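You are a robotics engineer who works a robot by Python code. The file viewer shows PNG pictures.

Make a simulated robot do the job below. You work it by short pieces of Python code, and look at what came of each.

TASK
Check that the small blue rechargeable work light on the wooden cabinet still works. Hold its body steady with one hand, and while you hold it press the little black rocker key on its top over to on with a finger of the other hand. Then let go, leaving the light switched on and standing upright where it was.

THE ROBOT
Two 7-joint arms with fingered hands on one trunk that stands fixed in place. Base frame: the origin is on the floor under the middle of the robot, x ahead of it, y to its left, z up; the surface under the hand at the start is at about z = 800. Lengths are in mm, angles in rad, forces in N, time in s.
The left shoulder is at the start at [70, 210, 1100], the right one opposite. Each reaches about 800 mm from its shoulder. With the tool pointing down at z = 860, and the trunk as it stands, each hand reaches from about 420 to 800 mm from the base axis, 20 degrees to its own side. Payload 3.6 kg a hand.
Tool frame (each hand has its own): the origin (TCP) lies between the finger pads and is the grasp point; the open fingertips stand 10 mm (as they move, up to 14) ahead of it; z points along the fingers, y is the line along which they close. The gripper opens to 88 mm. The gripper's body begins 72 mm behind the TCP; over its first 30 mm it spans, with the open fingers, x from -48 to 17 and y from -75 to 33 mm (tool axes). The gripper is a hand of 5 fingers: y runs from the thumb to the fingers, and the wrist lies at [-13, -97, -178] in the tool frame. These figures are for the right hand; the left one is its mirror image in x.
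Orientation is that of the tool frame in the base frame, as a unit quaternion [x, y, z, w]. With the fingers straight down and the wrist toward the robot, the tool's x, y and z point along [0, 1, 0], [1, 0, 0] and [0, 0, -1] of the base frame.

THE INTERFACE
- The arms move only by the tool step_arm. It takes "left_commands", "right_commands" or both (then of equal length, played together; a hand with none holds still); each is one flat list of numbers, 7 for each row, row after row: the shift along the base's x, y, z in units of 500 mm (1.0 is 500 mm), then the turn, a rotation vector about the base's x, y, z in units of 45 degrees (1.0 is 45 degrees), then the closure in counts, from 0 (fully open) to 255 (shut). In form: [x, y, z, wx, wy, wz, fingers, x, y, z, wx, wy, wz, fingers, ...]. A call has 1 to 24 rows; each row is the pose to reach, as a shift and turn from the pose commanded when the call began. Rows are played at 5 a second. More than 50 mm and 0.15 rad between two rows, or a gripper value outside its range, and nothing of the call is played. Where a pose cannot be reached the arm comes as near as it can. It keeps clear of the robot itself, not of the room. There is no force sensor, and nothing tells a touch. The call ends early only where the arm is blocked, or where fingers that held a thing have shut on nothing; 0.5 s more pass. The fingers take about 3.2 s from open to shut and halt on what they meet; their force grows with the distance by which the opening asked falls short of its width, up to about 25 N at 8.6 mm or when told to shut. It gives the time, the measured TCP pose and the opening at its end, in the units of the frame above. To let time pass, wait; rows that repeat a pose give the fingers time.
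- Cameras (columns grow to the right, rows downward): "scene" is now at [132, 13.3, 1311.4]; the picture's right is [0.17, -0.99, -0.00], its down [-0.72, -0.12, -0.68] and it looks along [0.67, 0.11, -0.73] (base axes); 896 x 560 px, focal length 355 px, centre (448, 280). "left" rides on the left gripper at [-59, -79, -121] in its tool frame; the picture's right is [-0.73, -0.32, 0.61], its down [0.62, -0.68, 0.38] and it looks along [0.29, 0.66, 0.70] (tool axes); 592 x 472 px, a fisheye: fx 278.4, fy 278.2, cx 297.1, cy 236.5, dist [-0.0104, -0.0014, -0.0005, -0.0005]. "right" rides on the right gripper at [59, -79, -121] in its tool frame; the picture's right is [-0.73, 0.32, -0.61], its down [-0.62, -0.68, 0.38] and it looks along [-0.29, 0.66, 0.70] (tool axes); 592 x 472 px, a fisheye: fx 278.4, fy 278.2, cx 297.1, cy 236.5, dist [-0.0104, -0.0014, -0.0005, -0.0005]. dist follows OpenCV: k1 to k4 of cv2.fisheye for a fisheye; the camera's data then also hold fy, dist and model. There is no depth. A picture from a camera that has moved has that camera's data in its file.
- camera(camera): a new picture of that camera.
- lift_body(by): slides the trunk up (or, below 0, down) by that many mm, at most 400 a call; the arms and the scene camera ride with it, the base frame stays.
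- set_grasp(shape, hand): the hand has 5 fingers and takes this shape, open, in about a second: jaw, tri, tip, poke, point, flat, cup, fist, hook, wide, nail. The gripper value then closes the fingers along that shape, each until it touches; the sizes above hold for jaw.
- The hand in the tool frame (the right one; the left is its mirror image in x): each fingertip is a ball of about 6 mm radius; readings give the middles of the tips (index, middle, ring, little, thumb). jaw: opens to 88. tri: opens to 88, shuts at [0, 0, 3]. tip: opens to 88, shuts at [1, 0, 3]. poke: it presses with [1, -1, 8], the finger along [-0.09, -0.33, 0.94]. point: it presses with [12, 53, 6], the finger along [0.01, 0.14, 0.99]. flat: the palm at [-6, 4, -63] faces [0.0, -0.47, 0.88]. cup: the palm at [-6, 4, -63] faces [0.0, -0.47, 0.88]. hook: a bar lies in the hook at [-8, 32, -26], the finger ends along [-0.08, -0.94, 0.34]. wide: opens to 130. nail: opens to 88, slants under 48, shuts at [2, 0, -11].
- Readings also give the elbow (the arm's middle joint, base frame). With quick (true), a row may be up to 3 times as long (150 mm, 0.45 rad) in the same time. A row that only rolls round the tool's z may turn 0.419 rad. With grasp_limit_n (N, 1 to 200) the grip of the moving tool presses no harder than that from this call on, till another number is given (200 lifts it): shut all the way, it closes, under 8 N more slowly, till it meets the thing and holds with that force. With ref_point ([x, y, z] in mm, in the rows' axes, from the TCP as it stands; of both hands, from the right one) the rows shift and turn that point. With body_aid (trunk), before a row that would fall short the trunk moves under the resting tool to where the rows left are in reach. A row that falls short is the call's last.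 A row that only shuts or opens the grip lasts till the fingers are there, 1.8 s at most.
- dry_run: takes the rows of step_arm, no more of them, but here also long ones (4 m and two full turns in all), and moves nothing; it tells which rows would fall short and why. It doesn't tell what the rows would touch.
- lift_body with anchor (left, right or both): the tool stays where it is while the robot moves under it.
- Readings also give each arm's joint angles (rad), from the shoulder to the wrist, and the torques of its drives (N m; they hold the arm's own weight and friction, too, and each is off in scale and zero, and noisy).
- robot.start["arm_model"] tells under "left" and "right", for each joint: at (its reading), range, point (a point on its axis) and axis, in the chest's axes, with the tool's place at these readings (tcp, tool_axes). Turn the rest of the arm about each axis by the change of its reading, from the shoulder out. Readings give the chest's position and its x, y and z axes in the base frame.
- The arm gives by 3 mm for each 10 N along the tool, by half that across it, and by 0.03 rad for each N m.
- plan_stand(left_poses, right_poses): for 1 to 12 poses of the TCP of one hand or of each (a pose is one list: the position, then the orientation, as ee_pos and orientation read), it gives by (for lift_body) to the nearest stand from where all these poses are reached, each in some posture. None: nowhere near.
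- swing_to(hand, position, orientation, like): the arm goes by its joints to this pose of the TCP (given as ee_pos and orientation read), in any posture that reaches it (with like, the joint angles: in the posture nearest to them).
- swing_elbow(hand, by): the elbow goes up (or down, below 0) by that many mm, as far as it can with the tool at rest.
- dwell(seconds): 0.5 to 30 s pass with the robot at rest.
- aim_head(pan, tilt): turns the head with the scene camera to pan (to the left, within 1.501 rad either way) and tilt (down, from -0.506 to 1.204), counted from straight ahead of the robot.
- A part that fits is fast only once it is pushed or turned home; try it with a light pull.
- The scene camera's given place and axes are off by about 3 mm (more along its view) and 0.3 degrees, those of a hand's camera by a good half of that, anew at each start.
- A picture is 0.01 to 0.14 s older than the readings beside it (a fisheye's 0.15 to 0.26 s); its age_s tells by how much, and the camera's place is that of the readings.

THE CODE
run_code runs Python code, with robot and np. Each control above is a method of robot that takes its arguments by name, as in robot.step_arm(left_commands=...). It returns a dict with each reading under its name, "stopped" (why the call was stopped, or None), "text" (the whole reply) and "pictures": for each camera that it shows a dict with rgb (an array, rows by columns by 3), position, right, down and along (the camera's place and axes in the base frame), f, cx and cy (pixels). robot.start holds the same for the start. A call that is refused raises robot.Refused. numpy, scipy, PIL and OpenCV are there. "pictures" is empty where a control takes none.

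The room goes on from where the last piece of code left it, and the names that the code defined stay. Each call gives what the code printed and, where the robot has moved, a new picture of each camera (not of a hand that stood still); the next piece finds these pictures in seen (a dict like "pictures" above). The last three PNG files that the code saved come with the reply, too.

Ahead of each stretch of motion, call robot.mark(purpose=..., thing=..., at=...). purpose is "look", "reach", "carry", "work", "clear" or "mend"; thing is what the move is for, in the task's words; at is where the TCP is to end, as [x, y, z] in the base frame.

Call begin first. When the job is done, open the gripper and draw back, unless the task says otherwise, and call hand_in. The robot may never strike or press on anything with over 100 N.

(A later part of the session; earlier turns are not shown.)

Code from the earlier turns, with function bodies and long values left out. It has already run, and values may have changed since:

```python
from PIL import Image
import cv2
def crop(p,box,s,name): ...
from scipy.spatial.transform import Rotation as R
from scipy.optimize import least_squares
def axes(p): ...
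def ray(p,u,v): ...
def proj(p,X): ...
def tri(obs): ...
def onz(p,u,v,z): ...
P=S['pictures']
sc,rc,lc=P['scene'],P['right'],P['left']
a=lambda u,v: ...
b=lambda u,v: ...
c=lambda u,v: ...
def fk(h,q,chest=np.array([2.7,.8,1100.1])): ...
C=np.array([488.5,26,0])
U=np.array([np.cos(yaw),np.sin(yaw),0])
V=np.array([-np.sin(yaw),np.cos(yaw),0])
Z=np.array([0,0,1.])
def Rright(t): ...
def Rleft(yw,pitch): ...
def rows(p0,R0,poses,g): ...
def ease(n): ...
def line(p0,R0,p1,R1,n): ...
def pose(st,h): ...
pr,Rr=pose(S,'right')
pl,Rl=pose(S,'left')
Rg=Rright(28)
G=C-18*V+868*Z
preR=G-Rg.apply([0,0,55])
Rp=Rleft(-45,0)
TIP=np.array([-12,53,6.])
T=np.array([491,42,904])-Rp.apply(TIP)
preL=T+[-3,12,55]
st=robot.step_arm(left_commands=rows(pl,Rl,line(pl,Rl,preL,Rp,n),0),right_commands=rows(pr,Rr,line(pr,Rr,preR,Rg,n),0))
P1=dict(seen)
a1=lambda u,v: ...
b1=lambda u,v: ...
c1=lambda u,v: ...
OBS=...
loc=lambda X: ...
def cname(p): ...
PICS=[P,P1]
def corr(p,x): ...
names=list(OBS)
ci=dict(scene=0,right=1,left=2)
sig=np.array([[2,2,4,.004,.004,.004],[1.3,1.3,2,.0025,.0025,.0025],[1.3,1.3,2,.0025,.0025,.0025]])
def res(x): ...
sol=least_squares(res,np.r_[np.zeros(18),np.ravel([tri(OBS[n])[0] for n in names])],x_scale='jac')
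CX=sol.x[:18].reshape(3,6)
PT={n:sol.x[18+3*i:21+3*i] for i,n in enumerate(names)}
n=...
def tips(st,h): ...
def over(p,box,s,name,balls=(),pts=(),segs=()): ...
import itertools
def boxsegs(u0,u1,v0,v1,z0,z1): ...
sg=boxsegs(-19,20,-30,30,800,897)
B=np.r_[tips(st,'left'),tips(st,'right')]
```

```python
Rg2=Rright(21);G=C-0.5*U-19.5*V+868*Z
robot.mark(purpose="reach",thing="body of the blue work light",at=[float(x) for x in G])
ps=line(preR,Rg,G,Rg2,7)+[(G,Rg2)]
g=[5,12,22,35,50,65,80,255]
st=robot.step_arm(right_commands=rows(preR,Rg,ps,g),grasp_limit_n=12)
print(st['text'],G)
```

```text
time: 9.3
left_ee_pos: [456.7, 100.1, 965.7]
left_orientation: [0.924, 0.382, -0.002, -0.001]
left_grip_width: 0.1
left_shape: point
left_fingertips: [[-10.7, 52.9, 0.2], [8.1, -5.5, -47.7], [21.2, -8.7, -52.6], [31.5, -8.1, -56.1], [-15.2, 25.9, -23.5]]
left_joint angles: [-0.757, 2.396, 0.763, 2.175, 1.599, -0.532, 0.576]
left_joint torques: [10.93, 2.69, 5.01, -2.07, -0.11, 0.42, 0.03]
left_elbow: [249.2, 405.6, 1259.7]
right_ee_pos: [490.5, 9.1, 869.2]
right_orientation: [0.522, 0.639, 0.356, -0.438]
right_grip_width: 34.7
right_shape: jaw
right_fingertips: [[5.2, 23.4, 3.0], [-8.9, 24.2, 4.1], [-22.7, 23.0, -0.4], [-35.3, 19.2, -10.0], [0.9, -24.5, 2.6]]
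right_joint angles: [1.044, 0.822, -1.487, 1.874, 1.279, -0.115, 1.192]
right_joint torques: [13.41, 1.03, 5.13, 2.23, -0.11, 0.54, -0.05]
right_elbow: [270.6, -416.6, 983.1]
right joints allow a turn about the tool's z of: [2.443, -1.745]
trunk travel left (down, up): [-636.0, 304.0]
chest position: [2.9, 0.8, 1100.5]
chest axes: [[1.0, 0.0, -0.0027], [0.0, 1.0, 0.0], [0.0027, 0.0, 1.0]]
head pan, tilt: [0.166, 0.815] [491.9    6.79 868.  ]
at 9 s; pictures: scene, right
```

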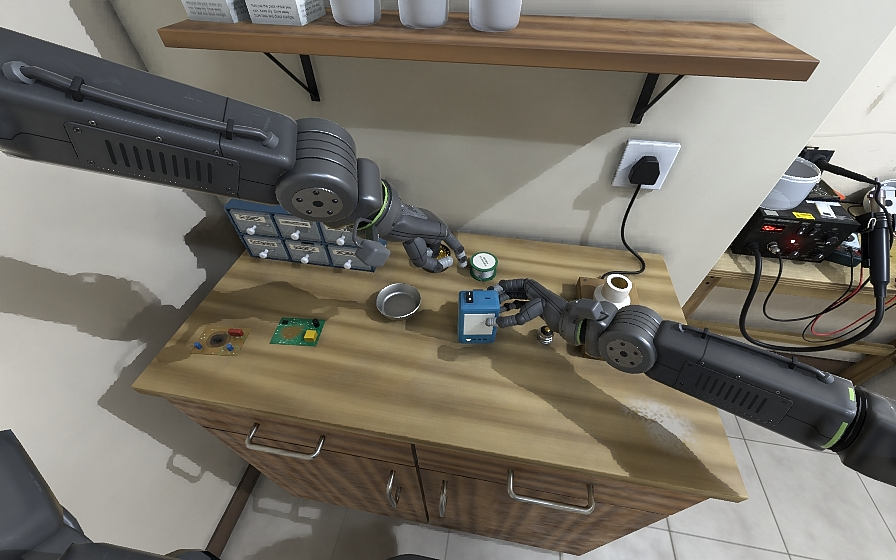

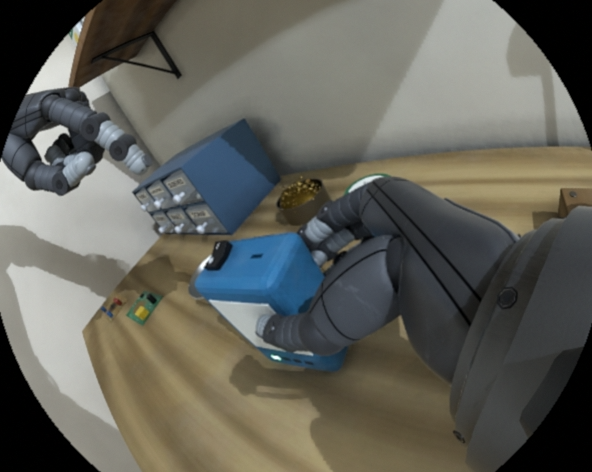

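```python
def snap():
    D={}
    for k in ('scene','right','left'):
        r=robot.camera(camera=k);D[k]=r['pictures'][k]
    return D,r
P2,r=snap();st2=st
B=np.r_[tips(st,'left')[:1]]
over(corr(P2['scene'],CX[0]),(425,235,545,355),8,'a.png',B,PT.values())
over(corr(P2['right'],CX[1]),(100,130,310,340),5,'b.png',B,PT.values())
over(corr(P2['left'],CX[2]),(315,182,415,292),9,'c.png',B,PT.values())
```

```text
at 9 s; pictures: a.png, b.png, c.png
```

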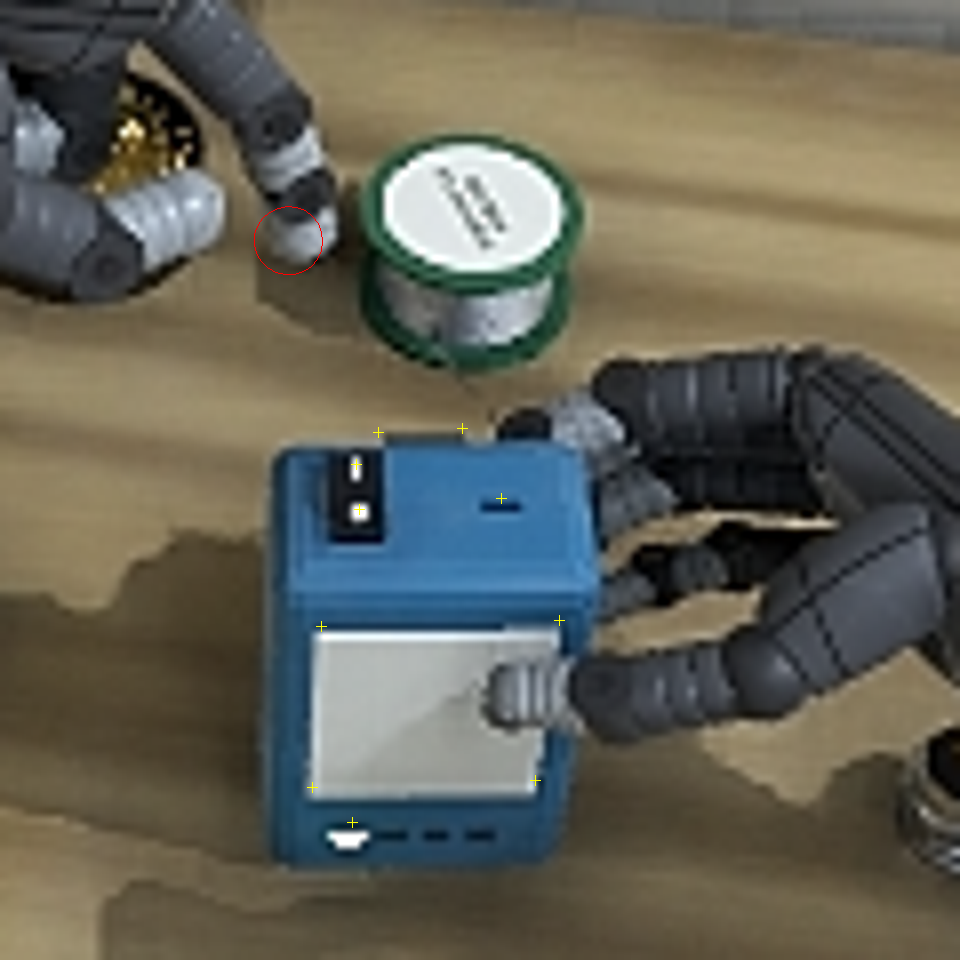

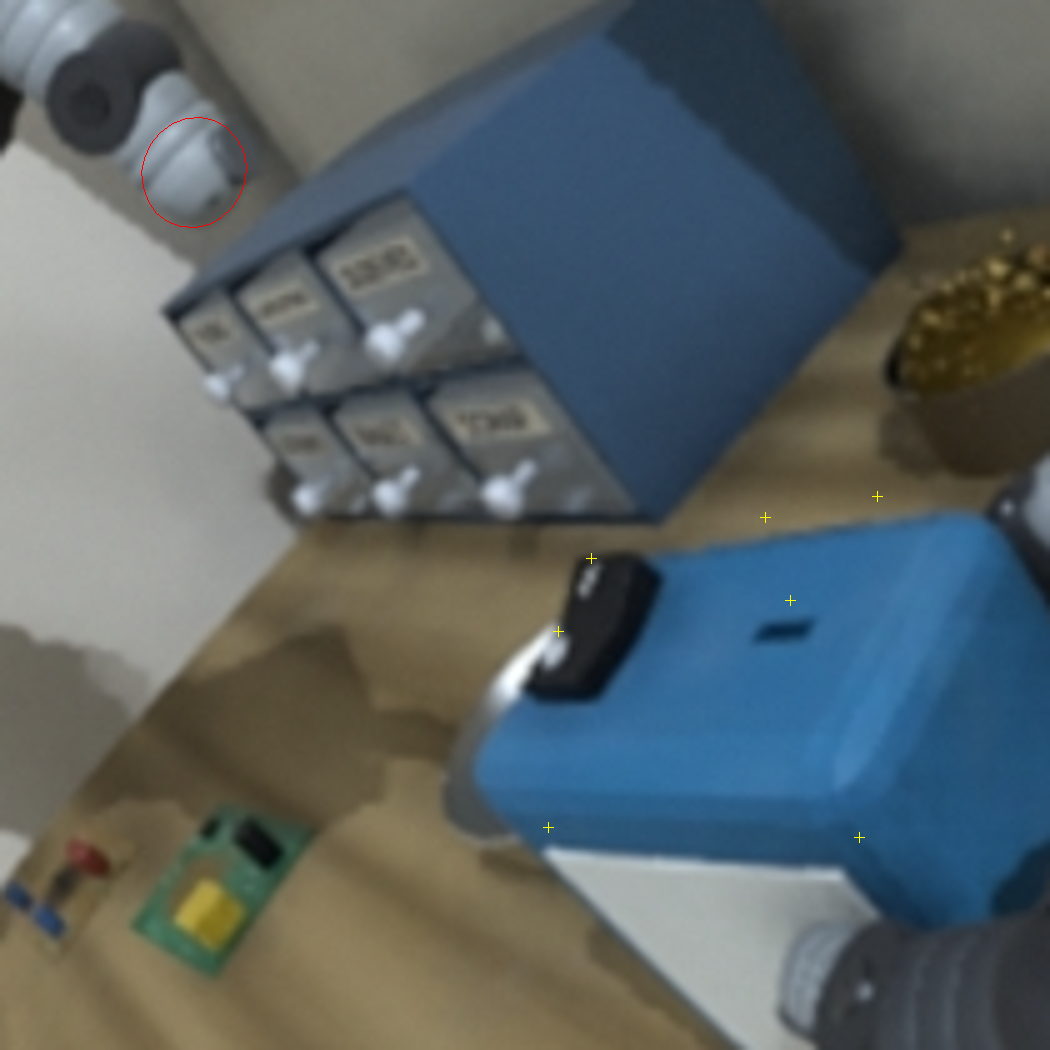

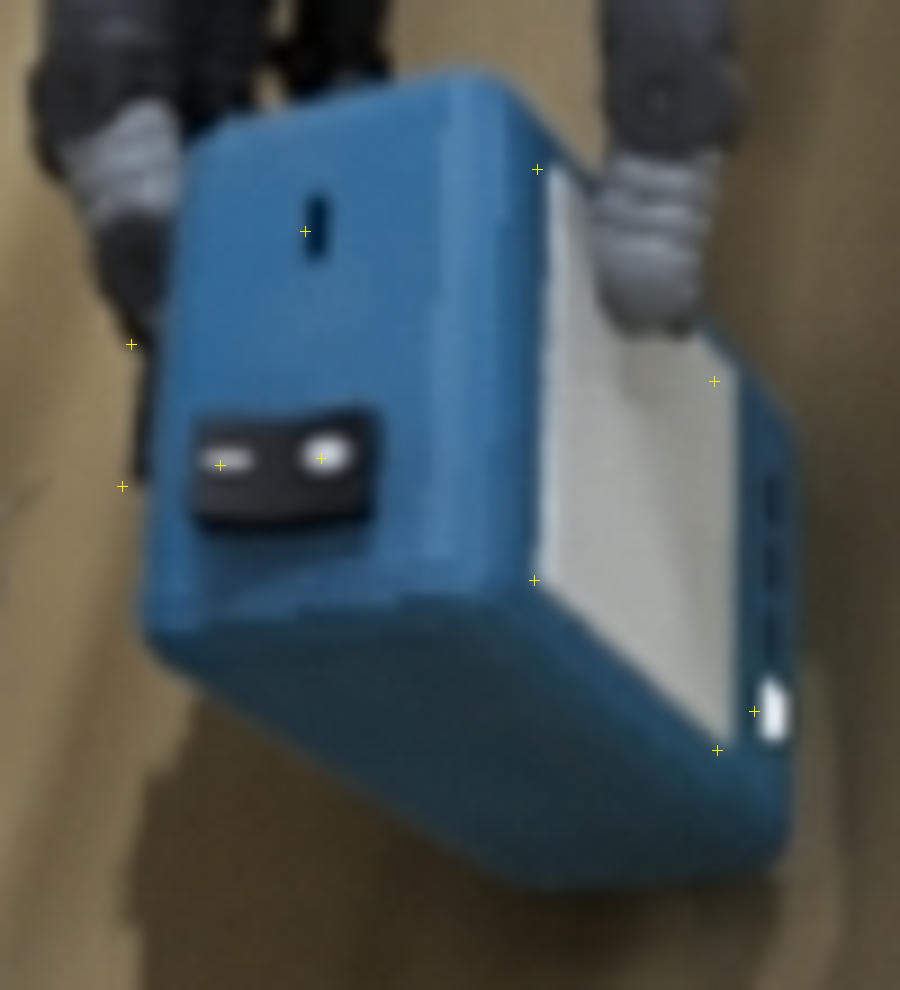

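```python
Q={k:corr(P2[k],CX[ci[k]]) for k in ci}
a2=lambda u,v:(Q['scene'],425+u/8-.5,235+v/8-.5)
b2=lambda u,v:(Q['right'],100+u/5-.5,130+v/5-.5)
c2=lambda u,v:(Q['left'],315+u/9-.5,182+v/9-.5)
I2,e=tri([a2(356,468),b2(588,580),c2(226,459)]);print(I2,e)
O2,e=tri([a2(360,512),b2(555,652),c2(326,454)]);print(O2,e)
print(tri([a2(501,507),b2(784,631),c2(316,227)]))
F,e=tri([a2(300,232),b2(188,165),(corr(P1['right'],CX[1]),50+276/3.6-.5,160+152/3.6-.5),(corr(P1['left'],CX[2]),255+222/6-.5,132+492/6-.5)]);print('finger seen',F,e,'read',tips(st,'left')[0],'commanded',preL+Rp.apply(st['left_fingertips'][0]))
print(r['left_ee_pos'],r['right_ee_pos'])
```

```text
[489.33  40.58 903.41] [0.5, 1.3, 0.9]
[479.96  38.72 901.56] [0.5, 1.3, 0.8]
(array([490.49,  12.35, 896.35]), [0.3, 1.2, 1.0])
finger seen [486.7   53.32 966.94] [0.4, 1.0, 0.5, 0.1] read [486.48  55.09 965.35] commanded [488.85  54.99 964.8 ]
Traceback (most recent call last):
  File "code9", line 9, in <module>
    print(r['left_ee_pos'],r['right_ee_pos'])
          ~^^^^^^^^^^^^^^^
KeyError: 'left_ee_pos'
at 9 s; pictures: none, as the robot has not moved
```

```python
L1=preL+[3.2,-13.2,-50]
robot.mark(purpose="reach",thing="rocker key of the blue work light",at=[float(x) for x in L1])
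st=robot.step_arm(left_commands=rows(preL,Rp,line(preL,Rp,L1,Rp,6),0))
print(st['text'],L1,tips(st,'left')[0])
P3,r=snap();Q={k:corr(P3[k],CX[ci[k]]) for k in ci}
B=tips(st,'left')[:1];sg=[(B[0],np.r_[B[0][:2],I2[2]])]
over(Q['scene'],(440,265,510,335),13,'a.png',B,[I2,O2],sg)
over(Q['right'],(160,180,280,300),8,'b.png',B,[I2,O2],sg)
over(Q['left'],(250,150,370,270),8,'c.png',B,[I2,O2],sg)
```

```text
time: 11.0
left_ee_pos: [461.3, 87.6, 915.2]
left_orientation: [0.924, 0.382, -0.002, -0.002]
left_grip_width: 0.1
left_shape: point
left_fingertips: [[-10.7, 52.9, 0.2], [8.1, -5.5, -47.7], [21.2, -8.7, -52.6], [31.5, -8.1, -56.1], [-15.2, 25.9, -23.5]]
left_joint angles: [-0.888, 2.468, 0.737, 2.164, 1.3, -0.463, 0.827]
left_joint torques: [11.38, 1.33, 5.21, -1.32, -0.14, 0.27, 0.05]
left_elbow: [278.7, 384.8, 1243.3]
right_ee_pos: [490.4, 9.2, 869.2]
right_orientation: [0.521, 0.64, 0.356, -0.438]
right_grip_width: 34.4
right_shape: jaw
right_fingertips: [[4.6, 21.6, 3.8], [-8.9, 24.2, 4.1], [-22.7, 23.0, -0.4], [-35.9, 18.7, -8.8], [0.9, -24.5, 2.6]]
right_joint angles: [1.044, 0.822, -1.487, 1.874, 1.279, -0.115, 1.192]
right_joint torques: [14.83, 1.27, 4.57, 2.25, -0.09, 0.59, -0.02]
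right_elbow: [270.6, -416.6, 983.1]
left joints allow a turn about the tool's z of: [0.0, -0.873]
trunk travel left (down, up): [-636.0, 304.0]
chest position: [3.1, 0.8, 1100.5]
chest axes: [[1.0, 0.0, -0.0028], [0.0, 1.0, 0.0], [0.0028, 0.0, 1.0]]
head pan, tilt: [0.166, 0.815] [462.21  86.76 915.  ] [491.08  42.59 914.75]
at 11 s; pictures: scene, left, a.png, b.png, c.png
```

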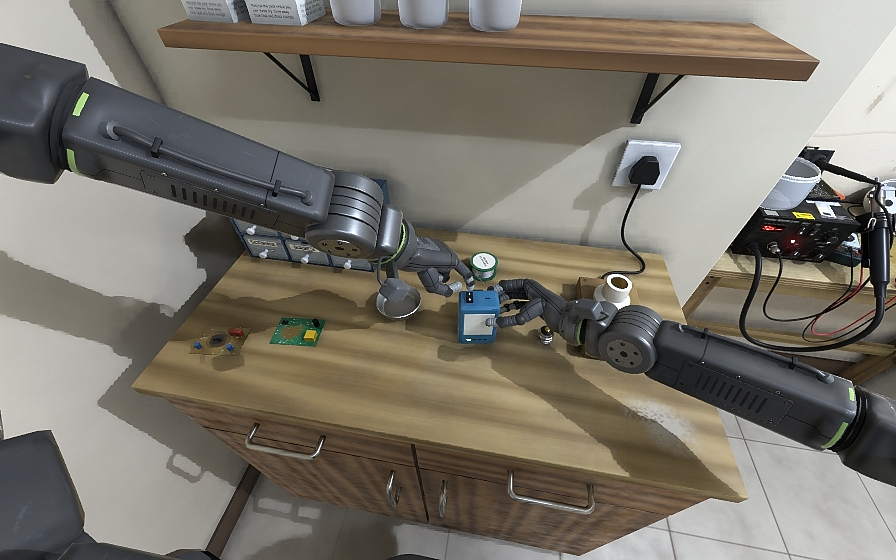

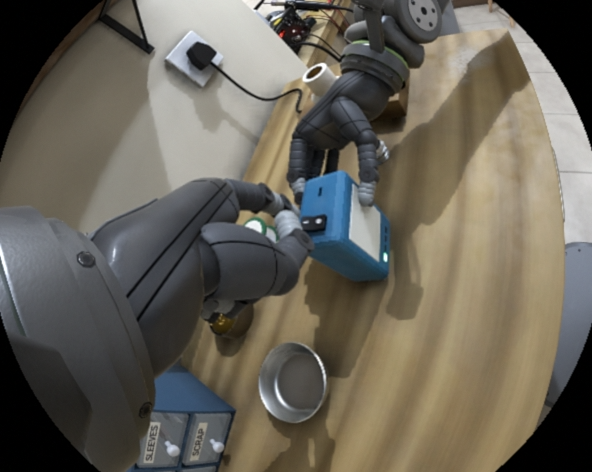

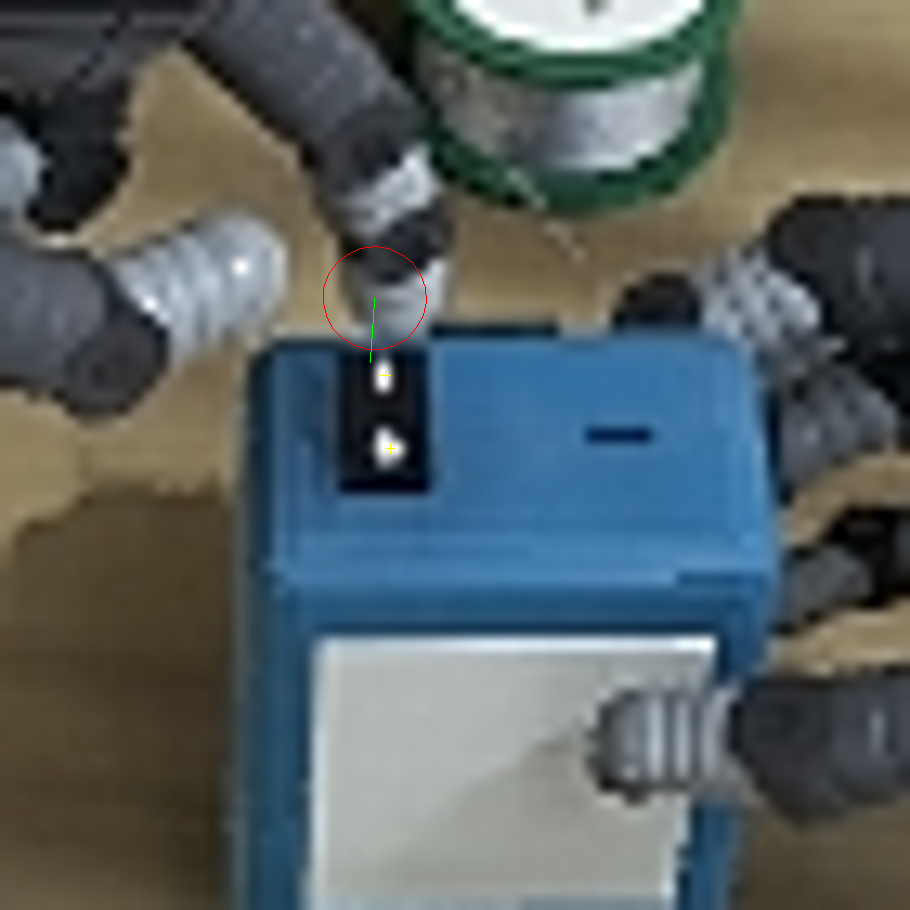

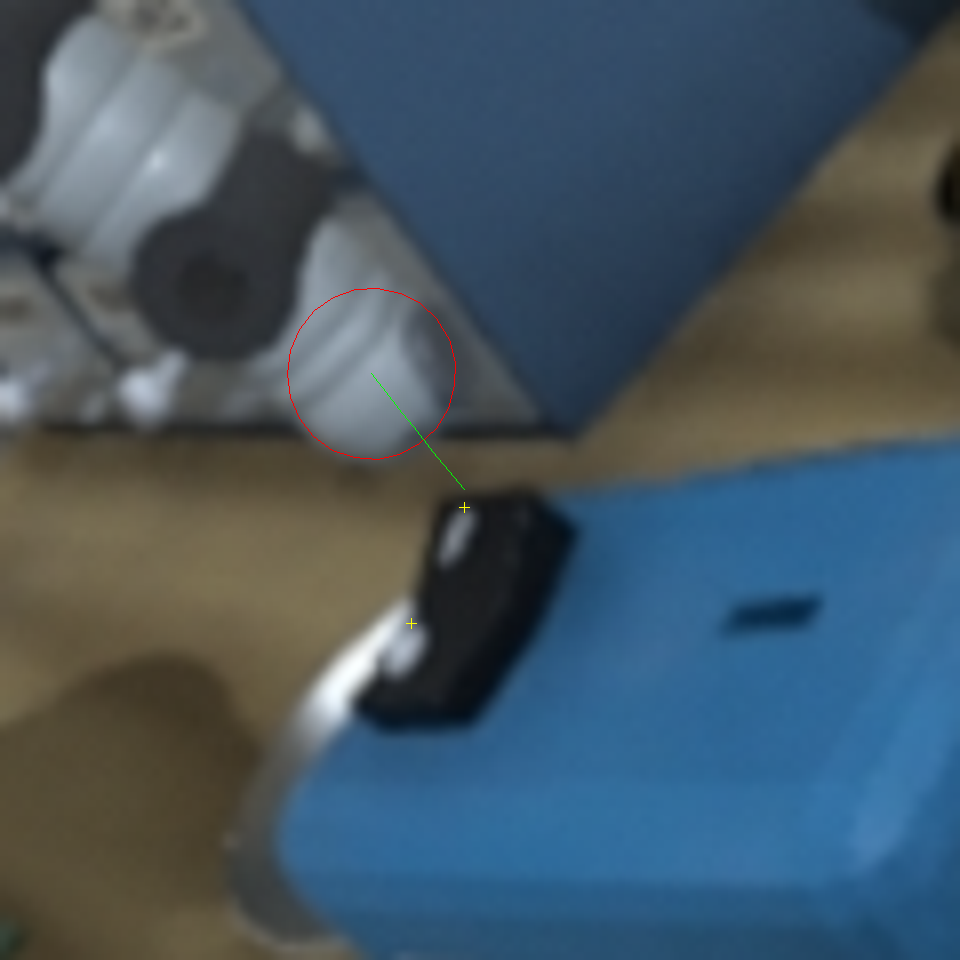

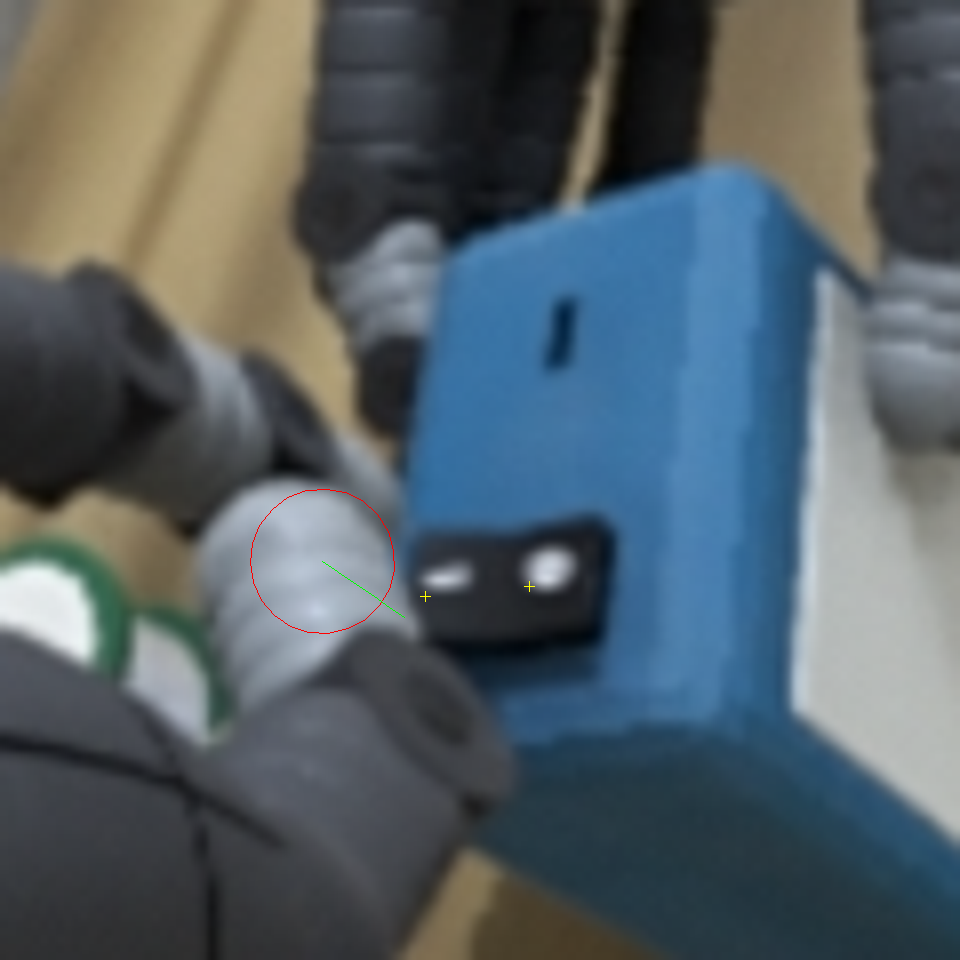

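```python
a3=lambda u,v:(Q['scene'],440+u/13-.5,265+v/13-.5)
b3=lambda u,v:(Q['right'],160+u/8-.5,180+v/8-.5)
c3=lambda u,v:(Q['left'],250+u/8-.5,150+v/8-.5)
for k in (2,3):
    F,e=tri([a3(395,288),b3(362,370),c3(335,520)][:k]);I3,e2=tri([a3(383,375),b3(457,536),c3(446,578)][:k])
    print(F,e,I3,e2,'finger-I (u,v,z)',(F-I3)@U,(F-I3)@V,(F-I3)[2])
print('far right corner',loc(tri([a3(425,347),b3(530,492),c3(415,535)])[0])-loc(I3))
```

```text
[490.26  40.26 916.73] [0.7, 0.7] [488.41  40.81 902.9 ] [1.0, 1.0] finger-I (u,v,z) 1.7057046971869445 -0.9110813840352211 13.826092408825957
[489.84  39.91 916.74] [1.1, 0.4, 0.6] [487.65  39.8  903.63] [1.5, 1.0, 0.8] finger-I (u,v,z) 2.1656038084908085 -0.3244628685199612 13.115000055750443
far right corner [ 3.97 -5.11  0.03]
at 11 s; pictures: none, as the robot has not moved
```

```python
L2=L1-1.3*U-0.5*V-10.5*Z
robot.mark(purpose="work",thing="rocker key of the blue work light",at=[float(x) for x in L2])
ps=[(L1+(-1.3*U-0.5*V)*s-d*Z,Rp) for s,d in ((.6,2.5),(1,5),(1,7),(1,9),(1,10.5))]
st=robot.step_arm(left_commands=rows(L1,Rp,ps,0))
print(st['text'],L2,tips(st,'left')[0])
P4,r=snap()
crop(P4['scene'],(440,265,520,355),10,'a.png')
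crop(P4['right'],(160,180,300,340),6,'b.png')
```

```text
time: 12.5
left_ee_pos: [459.7, 86.5, 904.7]
left_orientation: [0.924, 0.382, -0.002, 0.0]
left_grip_width: 0.1
left_shape: point
left_fingertips: [[-10.7, 52.9, 0.2], [8.1, -5.5, -47.7], [21.2, -8.7, -52.6], [31.5, -8.1, -56.1], [-15.2, 25.9, -23.5]]
left_joint angles: [-0.925, 2.464, 0.742, 2.169, 1.225, -0.468, 0.883]
left_joint torques: [11.85, 2.27, 4.76, -0.93, -0.01, 0.23, 0.0]
left_elbow: [284.2, 386.3, 1235.2]
right_ee_pos: [490.3, 9.1, 869.1]
right_orientation: [0.521, 0.64, 0.356, -0.438]
right_grip_width: 34.2
right_shape: jaw
right_fingertips: [[4.6, 21.6, 3.8], [-8.9, 24.2, 4.1], [-22.7, 23.0, -0.4], [-35.9, 18.7, -8.8], [0.9, -24.5, 2.6]]
right_joint angles: [1.044, 0.822, -1.487, 1.874, 1.279, -0.113, 1.192]
right_joint torques: [14.63, 1.48, 5.25, 2.48, -0.04, 0.67, 0.04]
right_elbow: [270.6, -416.6, 983.1]
left joints allow a turn about the tool's z of: [0.0, -0.873]
trunk travel left (down, up): [-636.0, 304.0]
chest position: [3.0, 0.7, 1100.5]
chest axes: [[1.0, 0.0, -0.0027], [0.0, 1.0, 0.0001], [0.0027, -0.0001, 1.0]]
head pan, tilt: [0.166, 0.815] [461.03  86.01 904.5 ] [489.48  41.49 904.46]
at 12 s; pictures: scene, left, a.png, b.png
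```

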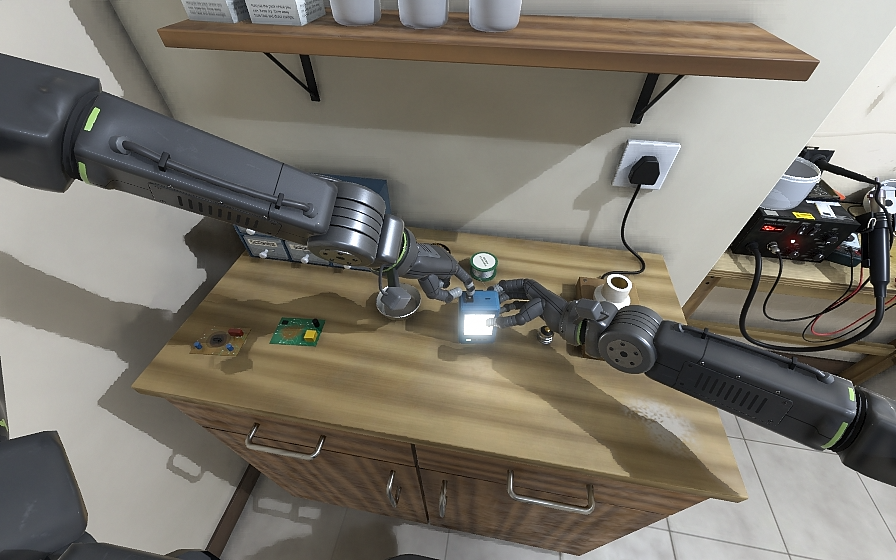

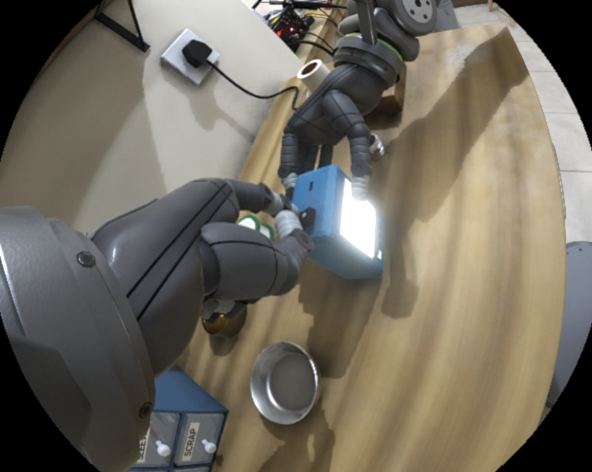

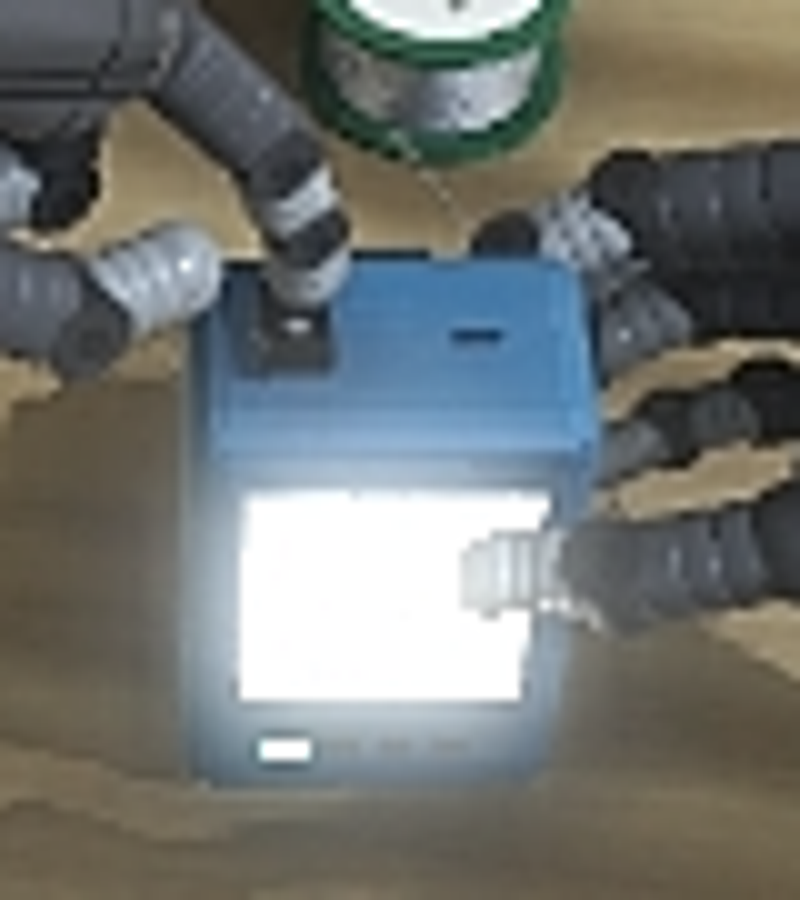

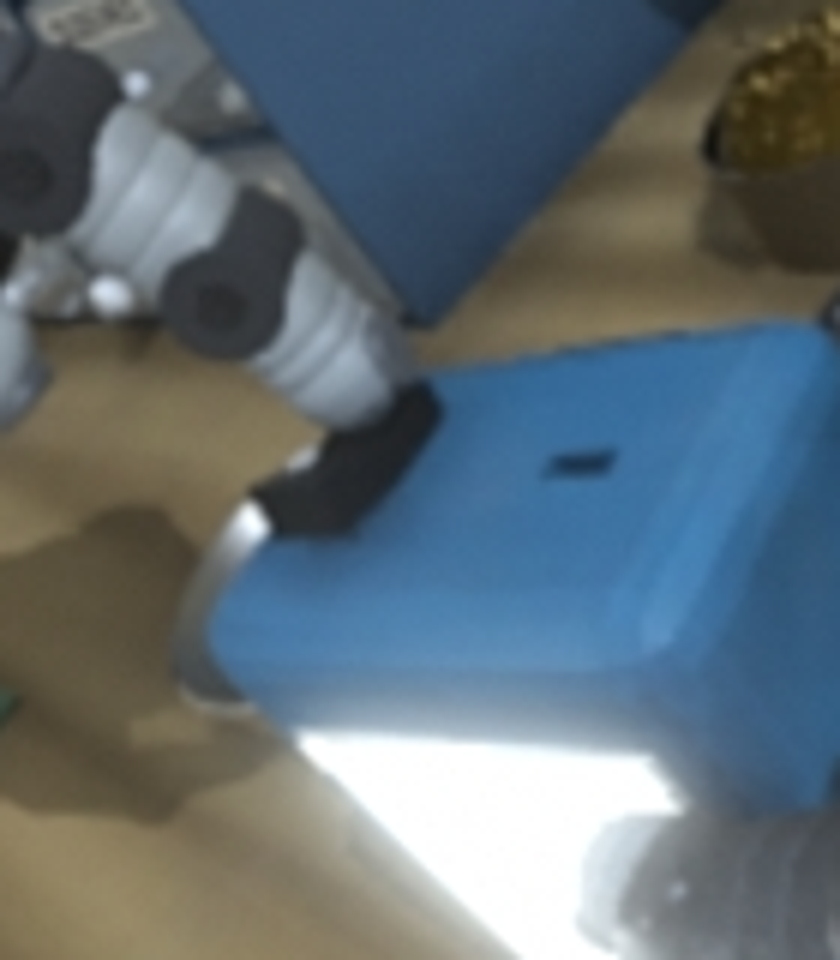

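```python
def bez(p0,p1,p2,Rr,n): return [((1-s)**2*p0+2*s*(1-s)*p1+s*s*p2,Rr) for s in ease(n)]
L3=L2+[-5,80,125]
robot.mark(purpose="clear",thing="rocker key of the blue work light",at=[float(x) for x in L3])
st=robot.step_arm(left_commands=rows(L2,Rp,bez(L2,L2+[0,0,75],L3,Rp,8),0))
print(st['stopped'],st['left_ee_pos'],st['right_grip_width'])
```

```text
None [453.2, 166.2, 1029.3] 34.1
at 15 s; pictures: scene, left
```

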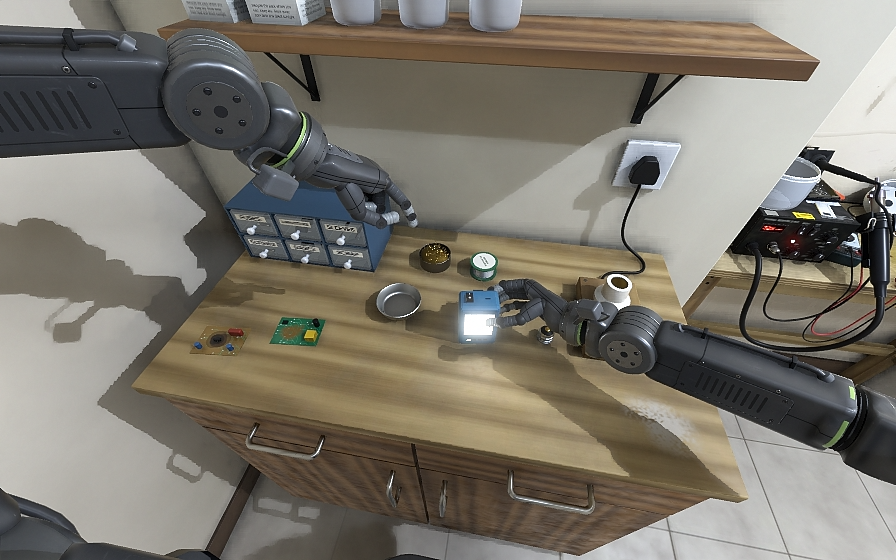

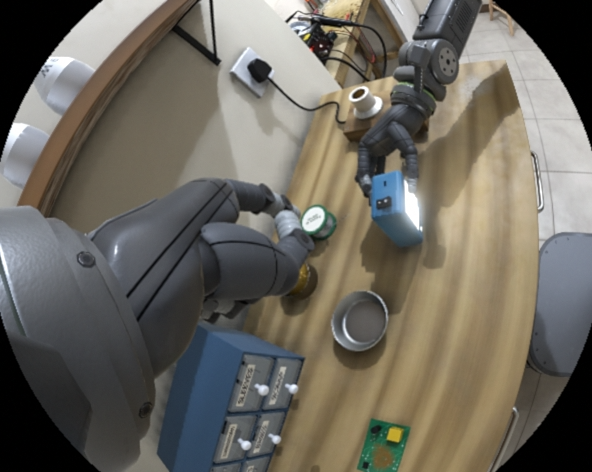

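```python
mid=G-Rg2.apply([0,0,85]);R3=G-125*V-25*U+115*Z
robot.mark(purpose="clear",thing="body of the blue work light",at=[float(x) for x in R3])
ps=[(G,Rg2)]+bez(G,mid,R3,Rg2,9)
st=robot.step_arm(right_commands=rows(G,Rg2,ps,[40]+[0]*9))
print(st['text'])
P5,r=snap();Q={k:corr(P5[k],CX[ci[k]]) for k in ci}
over(Q['scene'],(438,270,518,355),10,'a.png',(),PT.values())
Image.fromarray(np.vstack([P['scene']['rgb'][160:400,170:700],P5['scene']['rgb'][160:400,170:700]])).resize((1060,960),Image.BICUBIC).save('b.png')
```

```text
time: 18.8
left_ee_pos: [453.5, 165.9, 1029.4]
left_orientation: [0.924, 0.382, -0.002, -0.002]
left_grip_width: 0.1
left_shape: point
left_fingertips: [[-11.3, 52.0, -0.1], [8.1, -5.5, -47.7], [21.2, -8.7, -52.6], [31.5, -8.1, -56.1], [-15.2, 25.9, -23.5]]
left_joint angles: [-0.628, 2.143, 0.833, 2.129, 1.911, -0.792, 0.178]
left_joint torques: [9.93, 4.85, 5.36, -2.23, -0.06, 0.5, 0.04]
left_elbow: [196.2, 460.0, 1235.9]
right_ee_pos: [490.7, -118.4, 983.7]
right_orientation: [0.522, 0.638, 0.359, -0.438]
right_grip_width: 82.0
right_shape: jaw
right_fingertips: [[5.3, 48.1, 3.3], [-10.4, 49.8, 3.9], [-22.9, 50.7, -1.0], [-35.0, 45.3, -15.9], [0.2, -50.1, 1.2]]
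right_joint angles: [2.117, 1.063, -2.466, 1.986, 0.593, 0.333, 2.29]
right_joint torques: [12.08, -2.97, 5.09, -0.78, 0.18, 0.43, -0.1]
right_elbow: [223.2, -465.8, 1168.0]
right joints allow a turn about the tool's z of: [0.175, -1.571]
trunk travel left (down, up): [-636.0, 304.0]
chest position: [2.7, 0.7, 1100.0]
chest axes: [[1.0, 0.0, -0.0024], [0.0, 1.0, 0.0001], [0.0024, -0.0001, 1.0]]
head pan, tilt: [0.166, 0.815]
at 19 s; pictures: scene, right, a.png, b.png
```

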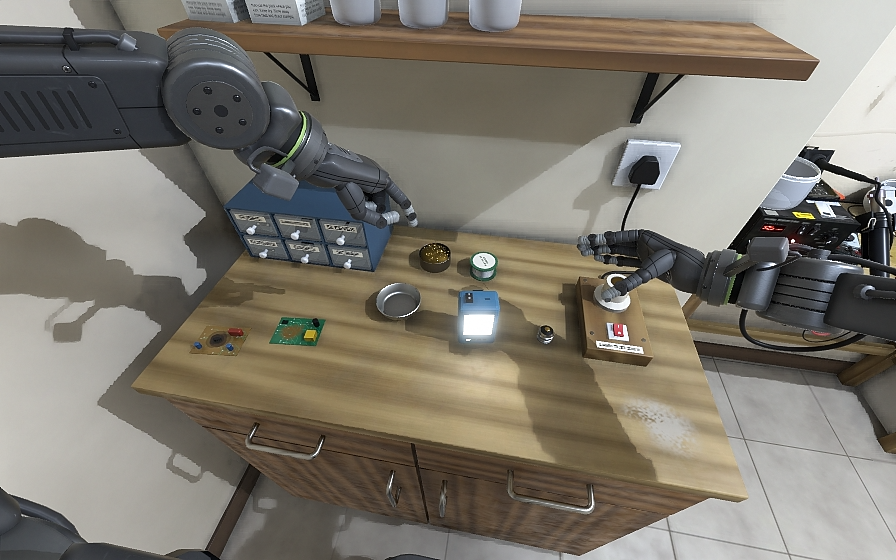

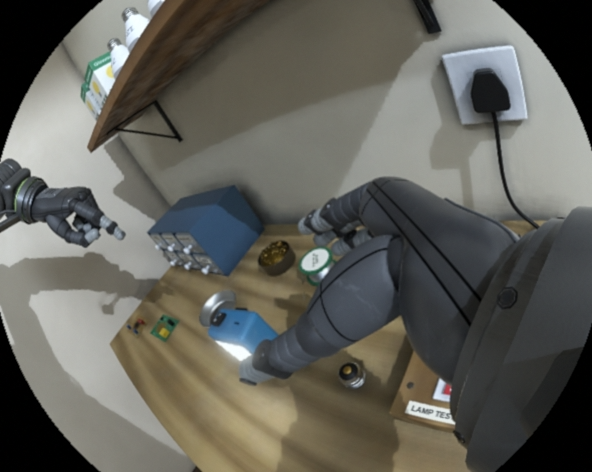

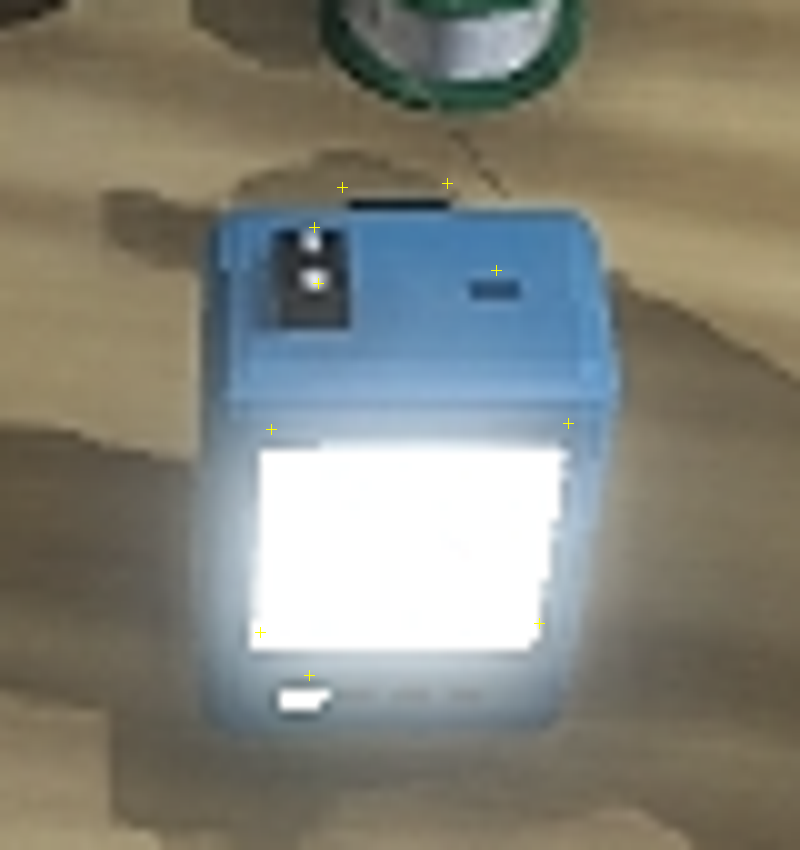

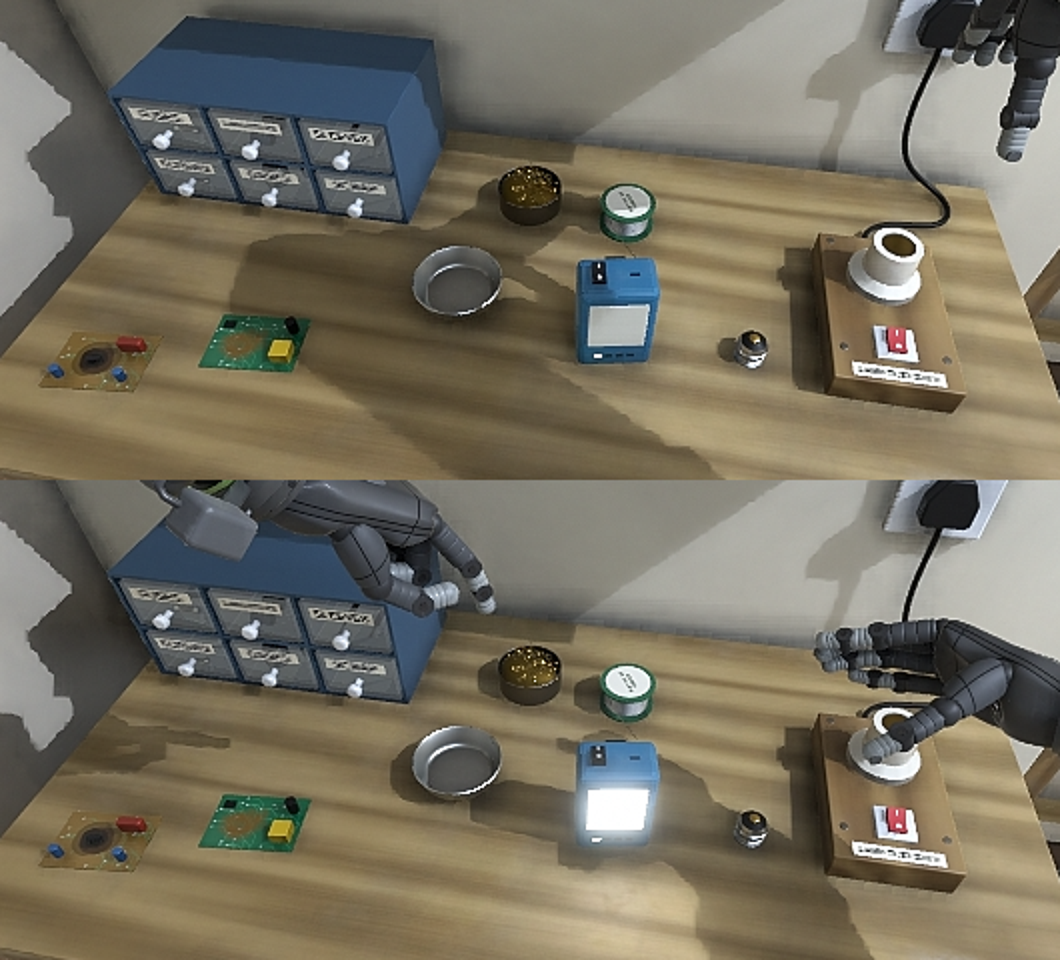

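Request:
hand_in()

```text
Handed in.
```

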